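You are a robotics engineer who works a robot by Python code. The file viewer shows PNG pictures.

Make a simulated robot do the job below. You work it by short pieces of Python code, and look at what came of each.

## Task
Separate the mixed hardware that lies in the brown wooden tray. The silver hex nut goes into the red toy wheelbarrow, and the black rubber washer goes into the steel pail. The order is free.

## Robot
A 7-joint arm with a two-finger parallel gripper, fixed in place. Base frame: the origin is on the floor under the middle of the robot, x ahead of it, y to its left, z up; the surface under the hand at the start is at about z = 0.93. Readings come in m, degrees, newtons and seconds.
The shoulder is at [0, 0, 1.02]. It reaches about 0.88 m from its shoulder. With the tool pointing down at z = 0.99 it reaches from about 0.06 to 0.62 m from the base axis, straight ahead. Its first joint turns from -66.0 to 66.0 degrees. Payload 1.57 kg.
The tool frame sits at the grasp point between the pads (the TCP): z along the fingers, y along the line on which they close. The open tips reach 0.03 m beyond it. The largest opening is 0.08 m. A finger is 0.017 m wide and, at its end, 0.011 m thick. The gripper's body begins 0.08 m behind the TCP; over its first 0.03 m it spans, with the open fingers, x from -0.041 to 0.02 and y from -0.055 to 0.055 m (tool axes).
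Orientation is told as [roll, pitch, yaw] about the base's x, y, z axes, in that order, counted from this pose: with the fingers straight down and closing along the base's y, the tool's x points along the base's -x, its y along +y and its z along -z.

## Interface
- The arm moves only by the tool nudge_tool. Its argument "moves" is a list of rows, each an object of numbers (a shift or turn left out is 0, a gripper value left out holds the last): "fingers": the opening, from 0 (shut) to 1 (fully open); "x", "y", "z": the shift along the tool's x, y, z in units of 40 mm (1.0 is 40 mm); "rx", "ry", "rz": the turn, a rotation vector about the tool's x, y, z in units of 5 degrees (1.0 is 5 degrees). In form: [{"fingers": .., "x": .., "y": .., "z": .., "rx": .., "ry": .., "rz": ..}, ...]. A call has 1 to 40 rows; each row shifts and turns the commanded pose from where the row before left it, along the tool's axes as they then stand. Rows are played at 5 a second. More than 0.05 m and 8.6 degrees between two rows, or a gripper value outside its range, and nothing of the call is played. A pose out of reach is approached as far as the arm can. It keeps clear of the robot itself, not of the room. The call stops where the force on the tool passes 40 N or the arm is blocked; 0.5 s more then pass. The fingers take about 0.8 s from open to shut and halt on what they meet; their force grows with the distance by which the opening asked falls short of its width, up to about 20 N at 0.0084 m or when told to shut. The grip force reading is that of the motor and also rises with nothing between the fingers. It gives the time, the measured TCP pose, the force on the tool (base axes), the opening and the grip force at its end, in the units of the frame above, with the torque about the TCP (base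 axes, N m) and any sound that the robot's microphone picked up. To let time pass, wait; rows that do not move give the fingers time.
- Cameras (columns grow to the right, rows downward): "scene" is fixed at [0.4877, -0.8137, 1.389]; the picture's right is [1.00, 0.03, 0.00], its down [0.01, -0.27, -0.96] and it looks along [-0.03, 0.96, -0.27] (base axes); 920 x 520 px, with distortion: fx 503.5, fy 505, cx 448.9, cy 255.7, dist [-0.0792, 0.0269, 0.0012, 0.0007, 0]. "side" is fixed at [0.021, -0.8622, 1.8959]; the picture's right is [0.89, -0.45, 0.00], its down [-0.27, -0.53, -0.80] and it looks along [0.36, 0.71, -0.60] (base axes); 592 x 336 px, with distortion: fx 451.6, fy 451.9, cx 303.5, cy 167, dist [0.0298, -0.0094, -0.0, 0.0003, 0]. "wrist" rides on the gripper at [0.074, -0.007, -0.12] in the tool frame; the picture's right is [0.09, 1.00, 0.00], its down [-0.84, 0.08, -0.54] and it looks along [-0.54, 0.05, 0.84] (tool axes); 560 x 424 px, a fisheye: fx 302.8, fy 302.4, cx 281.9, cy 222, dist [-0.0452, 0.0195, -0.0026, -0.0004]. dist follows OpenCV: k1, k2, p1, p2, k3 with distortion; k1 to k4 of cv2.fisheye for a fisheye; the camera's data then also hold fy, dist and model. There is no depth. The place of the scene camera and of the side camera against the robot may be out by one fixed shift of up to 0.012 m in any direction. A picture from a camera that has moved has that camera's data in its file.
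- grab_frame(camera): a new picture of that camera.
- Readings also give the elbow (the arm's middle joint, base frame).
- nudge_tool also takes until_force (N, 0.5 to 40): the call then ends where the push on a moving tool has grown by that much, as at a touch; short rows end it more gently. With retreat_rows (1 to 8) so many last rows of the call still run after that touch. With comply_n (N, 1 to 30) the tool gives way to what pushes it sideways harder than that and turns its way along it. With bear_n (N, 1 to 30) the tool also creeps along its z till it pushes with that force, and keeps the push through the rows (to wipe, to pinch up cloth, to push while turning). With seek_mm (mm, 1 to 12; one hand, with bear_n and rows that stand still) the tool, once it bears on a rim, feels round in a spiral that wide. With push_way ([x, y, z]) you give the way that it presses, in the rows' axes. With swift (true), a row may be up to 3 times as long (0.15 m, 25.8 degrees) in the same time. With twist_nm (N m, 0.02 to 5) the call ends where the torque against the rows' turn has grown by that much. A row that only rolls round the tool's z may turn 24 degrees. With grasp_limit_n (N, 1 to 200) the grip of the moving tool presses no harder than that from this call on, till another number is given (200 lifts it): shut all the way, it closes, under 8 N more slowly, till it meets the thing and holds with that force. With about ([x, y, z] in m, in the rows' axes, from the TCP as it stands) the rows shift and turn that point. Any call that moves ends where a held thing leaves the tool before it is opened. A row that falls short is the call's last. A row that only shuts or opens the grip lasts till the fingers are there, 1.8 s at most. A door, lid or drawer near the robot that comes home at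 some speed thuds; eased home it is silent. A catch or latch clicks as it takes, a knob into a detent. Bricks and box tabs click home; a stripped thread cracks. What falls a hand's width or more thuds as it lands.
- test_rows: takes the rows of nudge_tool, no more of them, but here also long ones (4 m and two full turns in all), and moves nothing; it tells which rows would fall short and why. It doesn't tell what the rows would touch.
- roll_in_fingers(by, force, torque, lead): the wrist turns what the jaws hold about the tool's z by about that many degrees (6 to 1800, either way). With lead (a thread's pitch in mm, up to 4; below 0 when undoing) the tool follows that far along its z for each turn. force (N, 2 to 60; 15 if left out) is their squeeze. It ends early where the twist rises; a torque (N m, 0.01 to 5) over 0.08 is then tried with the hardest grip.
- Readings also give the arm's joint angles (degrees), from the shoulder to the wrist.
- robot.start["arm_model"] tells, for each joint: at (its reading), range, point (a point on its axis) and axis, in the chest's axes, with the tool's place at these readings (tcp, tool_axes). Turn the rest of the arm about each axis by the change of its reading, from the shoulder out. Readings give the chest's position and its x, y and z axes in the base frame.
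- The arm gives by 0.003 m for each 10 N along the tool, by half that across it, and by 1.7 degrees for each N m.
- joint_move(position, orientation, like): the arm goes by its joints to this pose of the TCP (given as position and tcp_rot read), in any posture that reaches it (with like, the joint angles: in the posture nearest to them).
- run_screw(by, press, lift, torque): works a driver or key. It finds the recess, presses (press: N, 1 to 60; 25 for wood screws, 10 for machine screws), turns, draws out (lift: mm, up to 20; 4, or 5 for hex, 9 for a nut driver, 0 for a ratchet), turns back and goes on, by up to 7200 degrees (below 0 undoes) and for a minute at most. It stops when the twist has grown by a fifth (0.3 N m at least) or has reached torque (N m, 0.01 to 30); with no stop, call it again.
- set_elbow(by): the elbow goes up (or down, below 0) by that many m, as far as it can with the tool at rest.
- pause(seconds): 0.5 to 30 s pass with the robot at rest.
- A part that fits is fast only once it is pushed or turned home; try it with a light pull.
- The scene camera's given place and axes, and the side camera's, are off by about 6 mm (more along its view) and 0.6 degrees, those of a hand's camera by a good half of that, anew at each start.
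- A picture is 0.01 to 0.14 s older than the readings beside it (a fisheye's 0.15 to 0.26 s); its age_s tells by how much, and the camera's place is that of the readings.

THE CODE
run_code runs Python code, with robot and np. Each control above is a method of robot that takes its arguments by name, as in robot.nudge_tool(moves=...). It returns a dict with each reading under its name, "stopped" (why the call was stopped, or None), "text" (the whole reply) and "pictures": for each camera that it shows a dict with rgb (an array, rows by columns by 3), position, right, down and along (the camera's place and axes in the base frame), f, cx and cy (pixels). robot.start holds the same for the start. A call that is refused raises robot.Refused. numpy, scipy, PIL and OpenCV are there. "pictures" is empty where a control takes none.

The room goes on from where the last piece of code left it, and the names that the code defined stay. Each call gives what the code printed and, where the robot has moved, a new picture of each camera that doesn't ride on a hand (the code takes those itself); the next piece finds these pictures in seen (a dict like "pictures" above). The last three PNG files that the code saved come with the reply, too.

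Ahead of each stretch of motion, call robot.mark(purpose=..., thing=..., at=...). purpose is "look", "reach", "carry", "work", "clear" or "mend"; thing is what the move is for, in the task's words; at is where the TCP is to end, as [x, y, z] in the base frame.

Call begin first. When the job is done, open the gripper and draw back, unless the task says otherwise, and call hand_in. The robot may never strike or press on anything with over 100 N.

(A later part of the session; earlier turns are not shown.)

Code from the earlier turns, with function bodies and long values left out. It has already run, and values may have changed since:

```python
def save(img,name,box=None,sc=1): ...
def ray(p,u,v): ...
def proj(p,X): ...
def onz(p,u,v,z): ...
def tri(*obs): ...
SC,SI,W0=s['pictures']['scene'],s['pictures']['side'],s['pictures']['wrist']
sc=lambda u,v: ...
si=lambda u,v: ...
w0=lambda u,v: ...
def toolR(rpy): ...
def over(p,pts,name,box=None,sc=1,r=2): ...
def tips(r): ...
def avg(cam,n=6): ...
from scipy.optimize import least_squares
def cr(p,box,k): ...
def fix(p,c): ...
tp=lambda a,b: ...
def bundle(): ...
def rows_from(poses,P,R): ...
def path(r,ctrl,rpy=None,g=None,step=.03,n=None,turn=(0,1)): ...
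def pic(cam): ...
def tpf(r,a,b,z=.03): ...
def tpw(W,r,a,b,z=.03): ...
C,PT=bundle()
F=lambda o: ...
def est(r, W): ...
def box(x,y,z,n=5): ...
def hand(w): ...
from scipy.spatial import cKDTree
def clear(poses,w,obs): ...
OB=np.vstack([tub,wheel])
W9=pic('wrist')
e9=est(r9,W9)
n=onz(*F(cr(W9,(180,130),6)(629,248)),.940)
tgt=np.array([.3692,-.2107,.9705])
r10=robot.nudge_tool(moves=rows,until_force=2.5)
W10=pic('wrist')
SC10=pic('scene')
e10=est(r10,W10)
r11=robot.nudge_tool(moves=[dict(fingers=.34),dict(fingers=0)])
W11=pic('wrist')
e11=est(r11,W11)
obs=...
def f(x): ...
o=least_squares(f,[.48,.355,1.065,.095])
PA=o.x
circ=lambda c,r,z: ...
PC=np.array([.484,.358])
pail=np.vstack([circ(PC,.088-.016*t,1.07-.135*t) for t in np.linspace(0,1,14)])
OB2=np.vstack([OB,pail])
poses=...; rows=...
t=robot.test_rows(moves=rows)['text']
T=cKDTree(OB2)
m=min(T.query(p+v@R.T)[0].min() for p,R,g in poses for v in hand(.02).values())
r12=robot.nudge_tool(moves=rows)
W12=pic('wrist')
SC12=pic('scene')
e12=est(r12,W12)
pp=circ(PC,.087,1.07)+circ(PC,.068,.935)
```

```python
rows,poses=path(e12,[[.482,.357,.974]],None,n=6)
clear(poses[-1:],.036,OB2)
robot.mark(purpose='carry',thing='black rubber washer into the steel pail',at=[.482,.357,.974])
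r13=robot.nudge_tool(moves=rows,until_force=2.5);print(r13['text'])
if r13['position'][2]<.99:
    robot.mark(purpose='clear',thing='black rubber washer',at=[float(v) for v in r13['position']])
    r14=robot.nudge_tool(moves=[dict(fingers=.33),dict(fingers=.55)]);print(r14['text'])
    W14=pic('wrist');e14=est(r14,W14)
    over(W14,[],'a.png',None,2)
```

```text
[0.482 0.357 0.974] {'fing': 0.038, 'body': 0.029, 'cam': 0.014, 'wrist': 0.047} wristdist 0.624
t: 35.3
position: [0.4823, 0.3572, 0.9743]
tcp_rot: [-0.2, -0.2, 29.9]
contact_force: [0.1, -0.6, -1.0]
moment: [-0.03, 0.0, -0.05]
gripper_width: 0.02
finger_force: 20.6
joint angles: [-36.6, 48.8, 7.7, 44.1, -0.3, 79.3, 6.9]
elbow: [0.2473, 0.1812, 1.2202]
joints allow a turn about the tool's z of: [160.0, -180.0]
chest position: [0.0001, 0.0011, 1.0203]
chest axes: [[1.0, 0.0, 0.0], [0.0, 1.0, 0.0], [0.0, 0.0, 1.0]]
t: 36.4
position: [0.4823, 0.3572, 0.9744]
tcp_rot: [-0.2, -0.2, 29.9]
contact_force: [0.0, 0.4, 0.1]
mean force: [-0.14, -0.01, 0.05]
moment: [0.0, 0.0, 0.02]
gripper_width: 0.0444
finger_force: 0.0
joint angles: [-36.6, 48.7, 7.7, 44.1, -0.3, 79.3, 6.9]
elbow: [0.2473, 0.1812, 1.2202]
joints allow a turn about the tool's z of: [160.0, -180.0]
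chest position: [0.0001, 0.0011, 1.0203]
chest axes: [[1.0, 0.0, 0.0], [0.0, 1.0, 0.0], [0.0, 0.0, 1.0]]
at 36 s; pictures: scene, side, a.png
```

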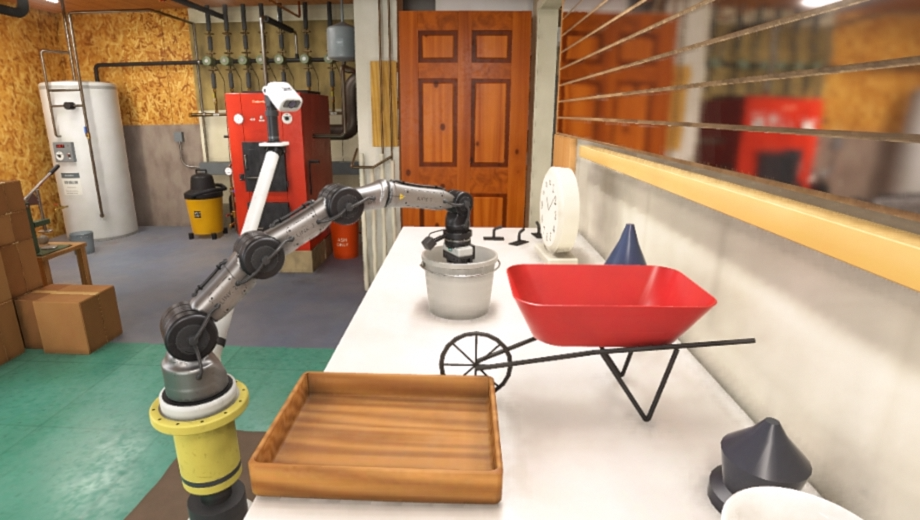

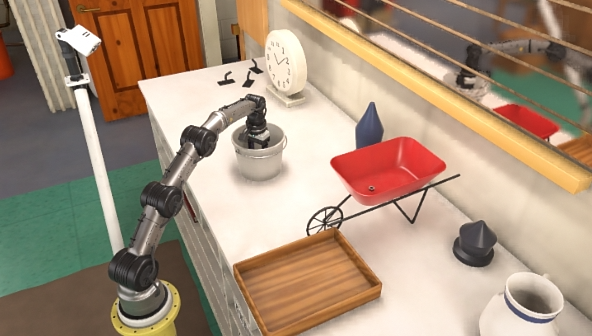

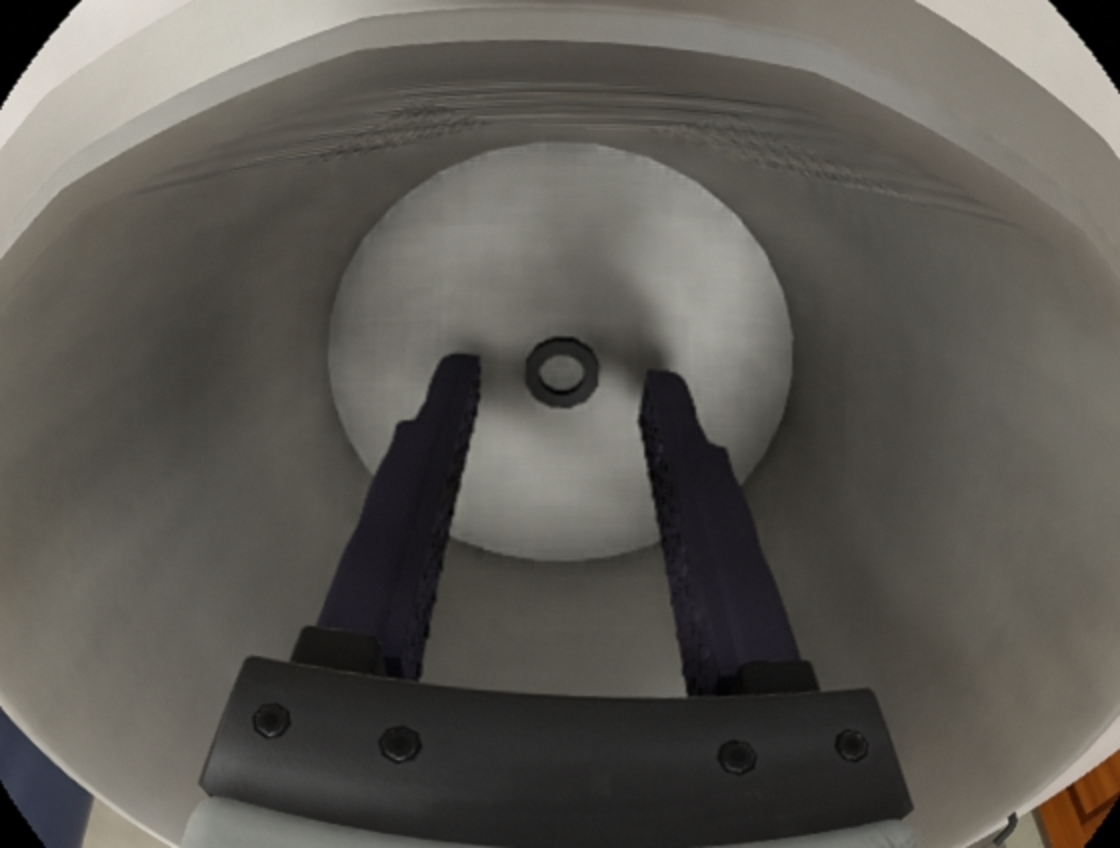

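```python
end=[.415,.308,1.19]
rows,poses=path(e14,[[.475,.352,1.06],[.455,.337,1.14],end],None,step=.032)
for i,rw in enumerate(rows): rw['fingers']=float(np.clip(.55+.45*(i-3)/(len(rows)-5),.55,1))
clear(poses,.08,OB2);t=robot.test_rows(moves=rows)['text'];print(t)
assert 'every row' in t
robot.mark(purpose='clear',thing='steel pail',at=end)
r15=robot.nudge_tool(moves=rows);print(r15['text'])
W15=pic('wrist');SI15=pic('side');SC15=pic('scene')
over(W15,[],'a.png',None,2)
over(SI15,[],'b.png',(220,100,470,336),5)
save(np.clip(np.abs(SC15['rgb'].astype(int)-SC['rgb'].astype(int))*3,0,255),'c.png',None,1.5)
```

```text
[0.481 0.357 0.982] {'fing': 0.018, 'body': 0.03, 'cam': 0.022, 'wrist': 0.051} wristdist 0.626
[0.48  0.355 0.999] {'fing': 0.019, 'body': 0.031, 'cam': 0.039, 'wrist': 0.06} wristdist 0.629
[0.477 0.354 1.025] {'fing': 0.022, 'body': 0.045, 'cam': 0.065, 'wrist': 0.08} wristdist 0.635
[0.474 0.351 1.053] {'fing': 0.022, 'body': 0.069, 'cam': 0.093, 'wrist': 0.104} wristdist 0.641
[0.469 0.348 1.081] {'fing': 0.023, 'body': 0.094, 'cam': 0.121, 'wrist': 0.129} wristdist 0.648
[0.463 0.343 1.108] {'fing': 0.022, 'body': 0.119, 'cam': 0.148, 'wrist': 0.154} wristdist 0.653
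[0.452 0.335 1.133] {'fing': 0.034, 'body': 0.144, 'cam': 0.173, 'wrist': 0.178} wristdist 0.654
[0.439 0.326 1.156] {'fing': 0.055, 'body': 0.166, 'cam': 0.198, 'wrist': 0.201} wristdist 0.653
[0.427 0.316 1.175] {'fing': 0.073, 'body': 0.185, 'cam': 0.219, 'wrist': 0.22} wristdist 0.65
[0.418 0.31  1.186] {'fing': 0.084, 'body': 0.196, 'cam': 0.232, 'wrist': 0.231} wristdist 0.648
[0.415 0.308 1.19 ] {'fing': 0.088, 'body': 0.2, 'cam': 0.237, 'wrist': 0.235} wristdist 0.648
every row is in reach
t: 39.1
position: [0.416, 0.3085, 1.191]
tcp_rot: [-0.2, -0.2, 29.9]
contact_force: [-0.1, 0.3, -0.2]
moment: [0.02, 0.0, 0.01]
gripper_width: 0.0797
finger_force: 0.1
joint angles: [-36.6, 40.2, -4.8, 36.7, -0.2, 107.7, 6.7]
elbow: [0.199, 0.148, 1.2931]
joints allow a turn about the tool's z of: [160.0, -170.0]
chest position: [0.0001, 0.0011, 1.0203]
chest axes: [[1.0, 0.0, 0.0], [0.0, 1.0, 0.0], [0.0, 0.0, 1.0]]
at 39 s; pictures: scene, side, a.png, b.png, c.png
```

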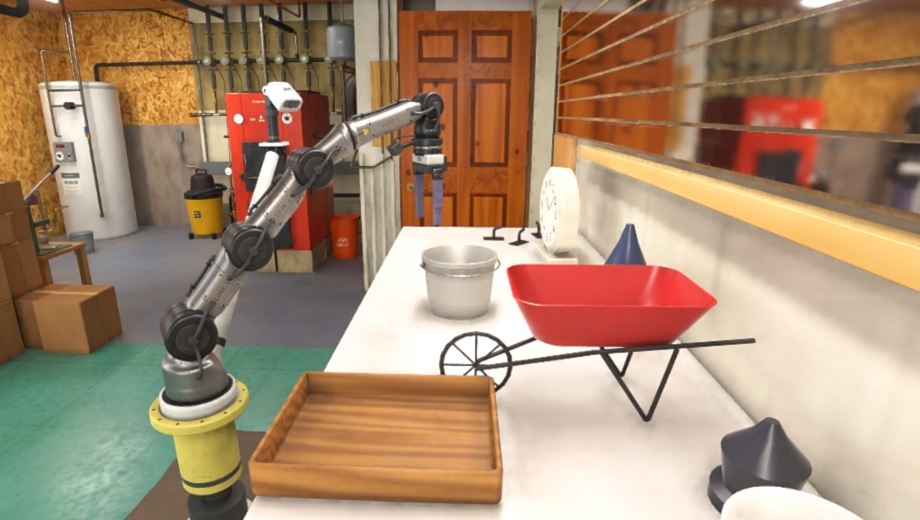

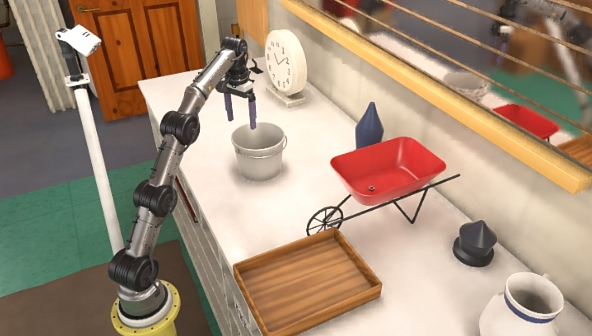

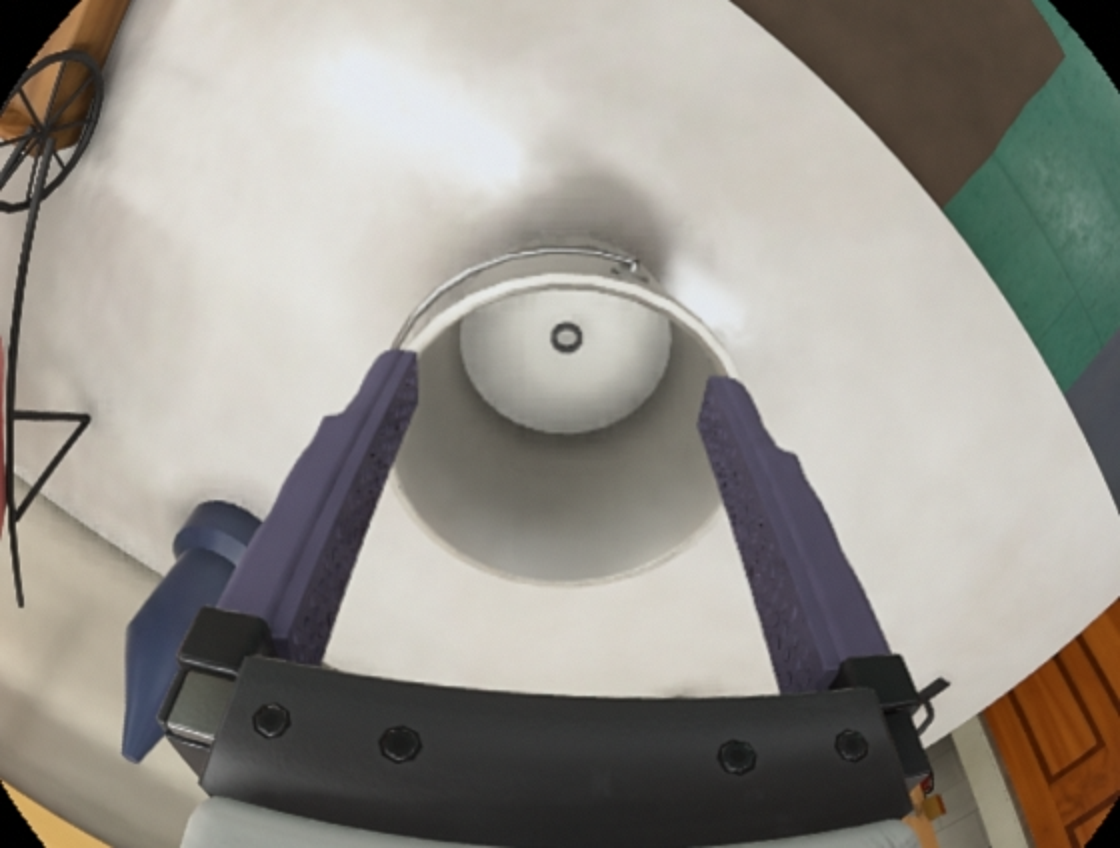

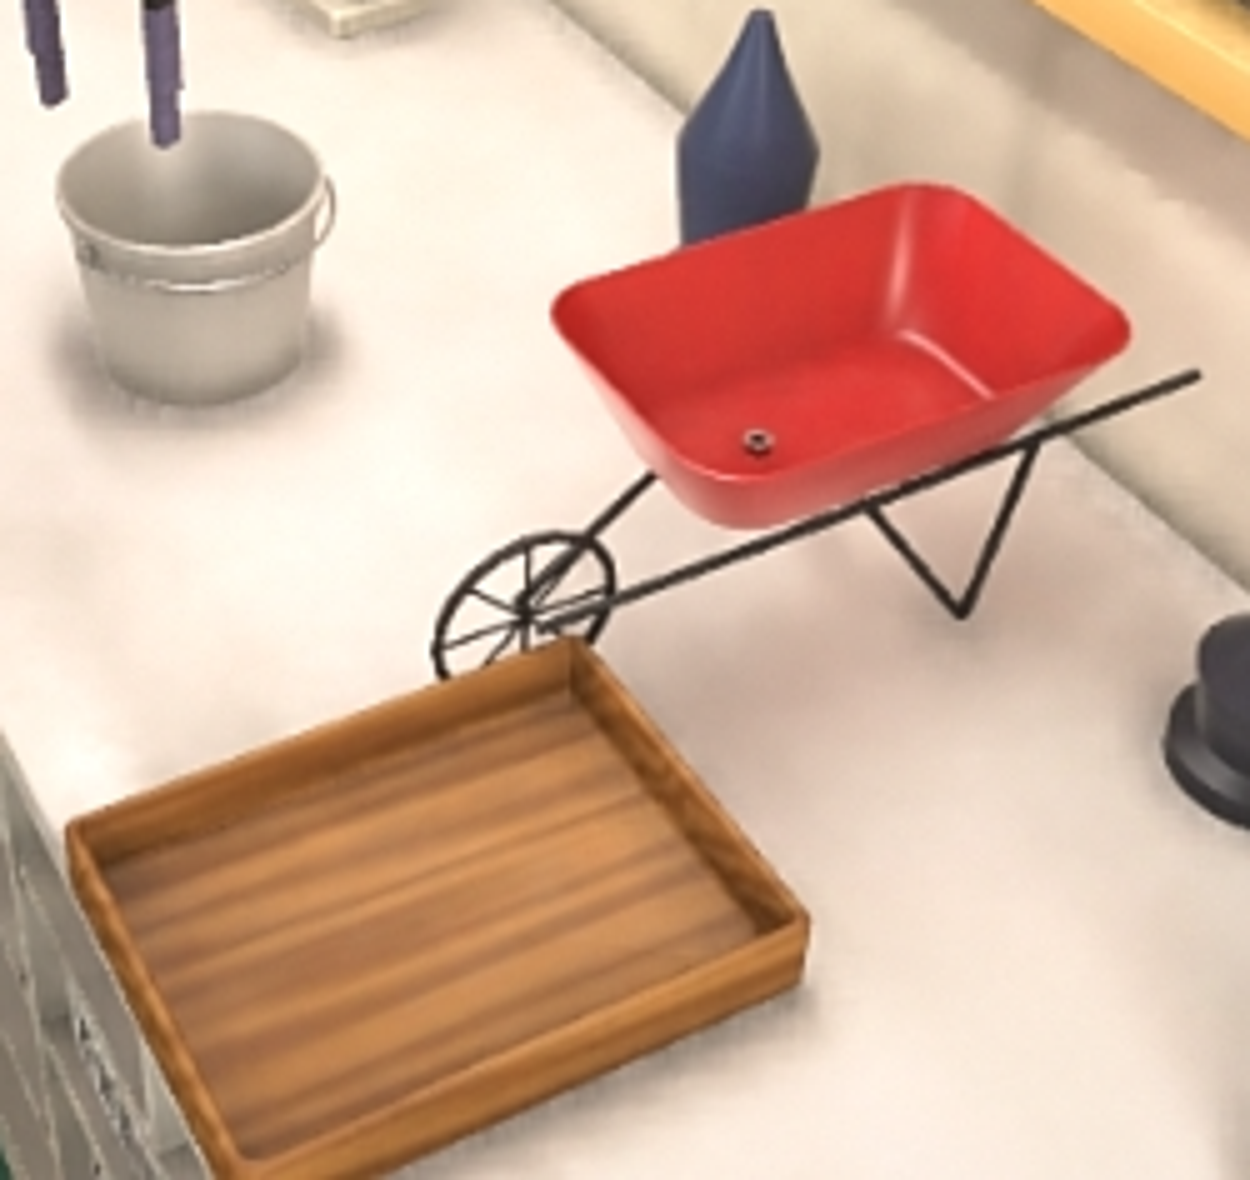

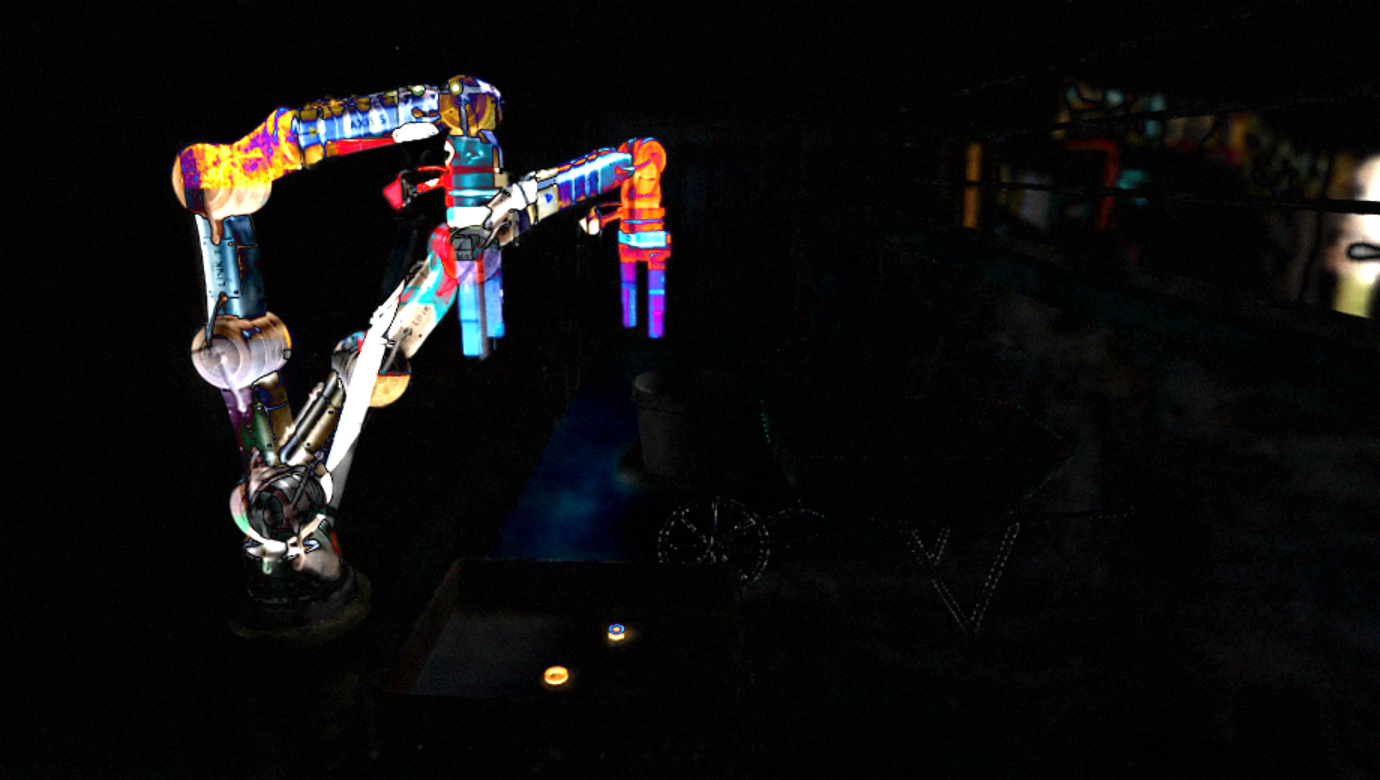

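Request:
hand_in()

```text
Handed in.
```

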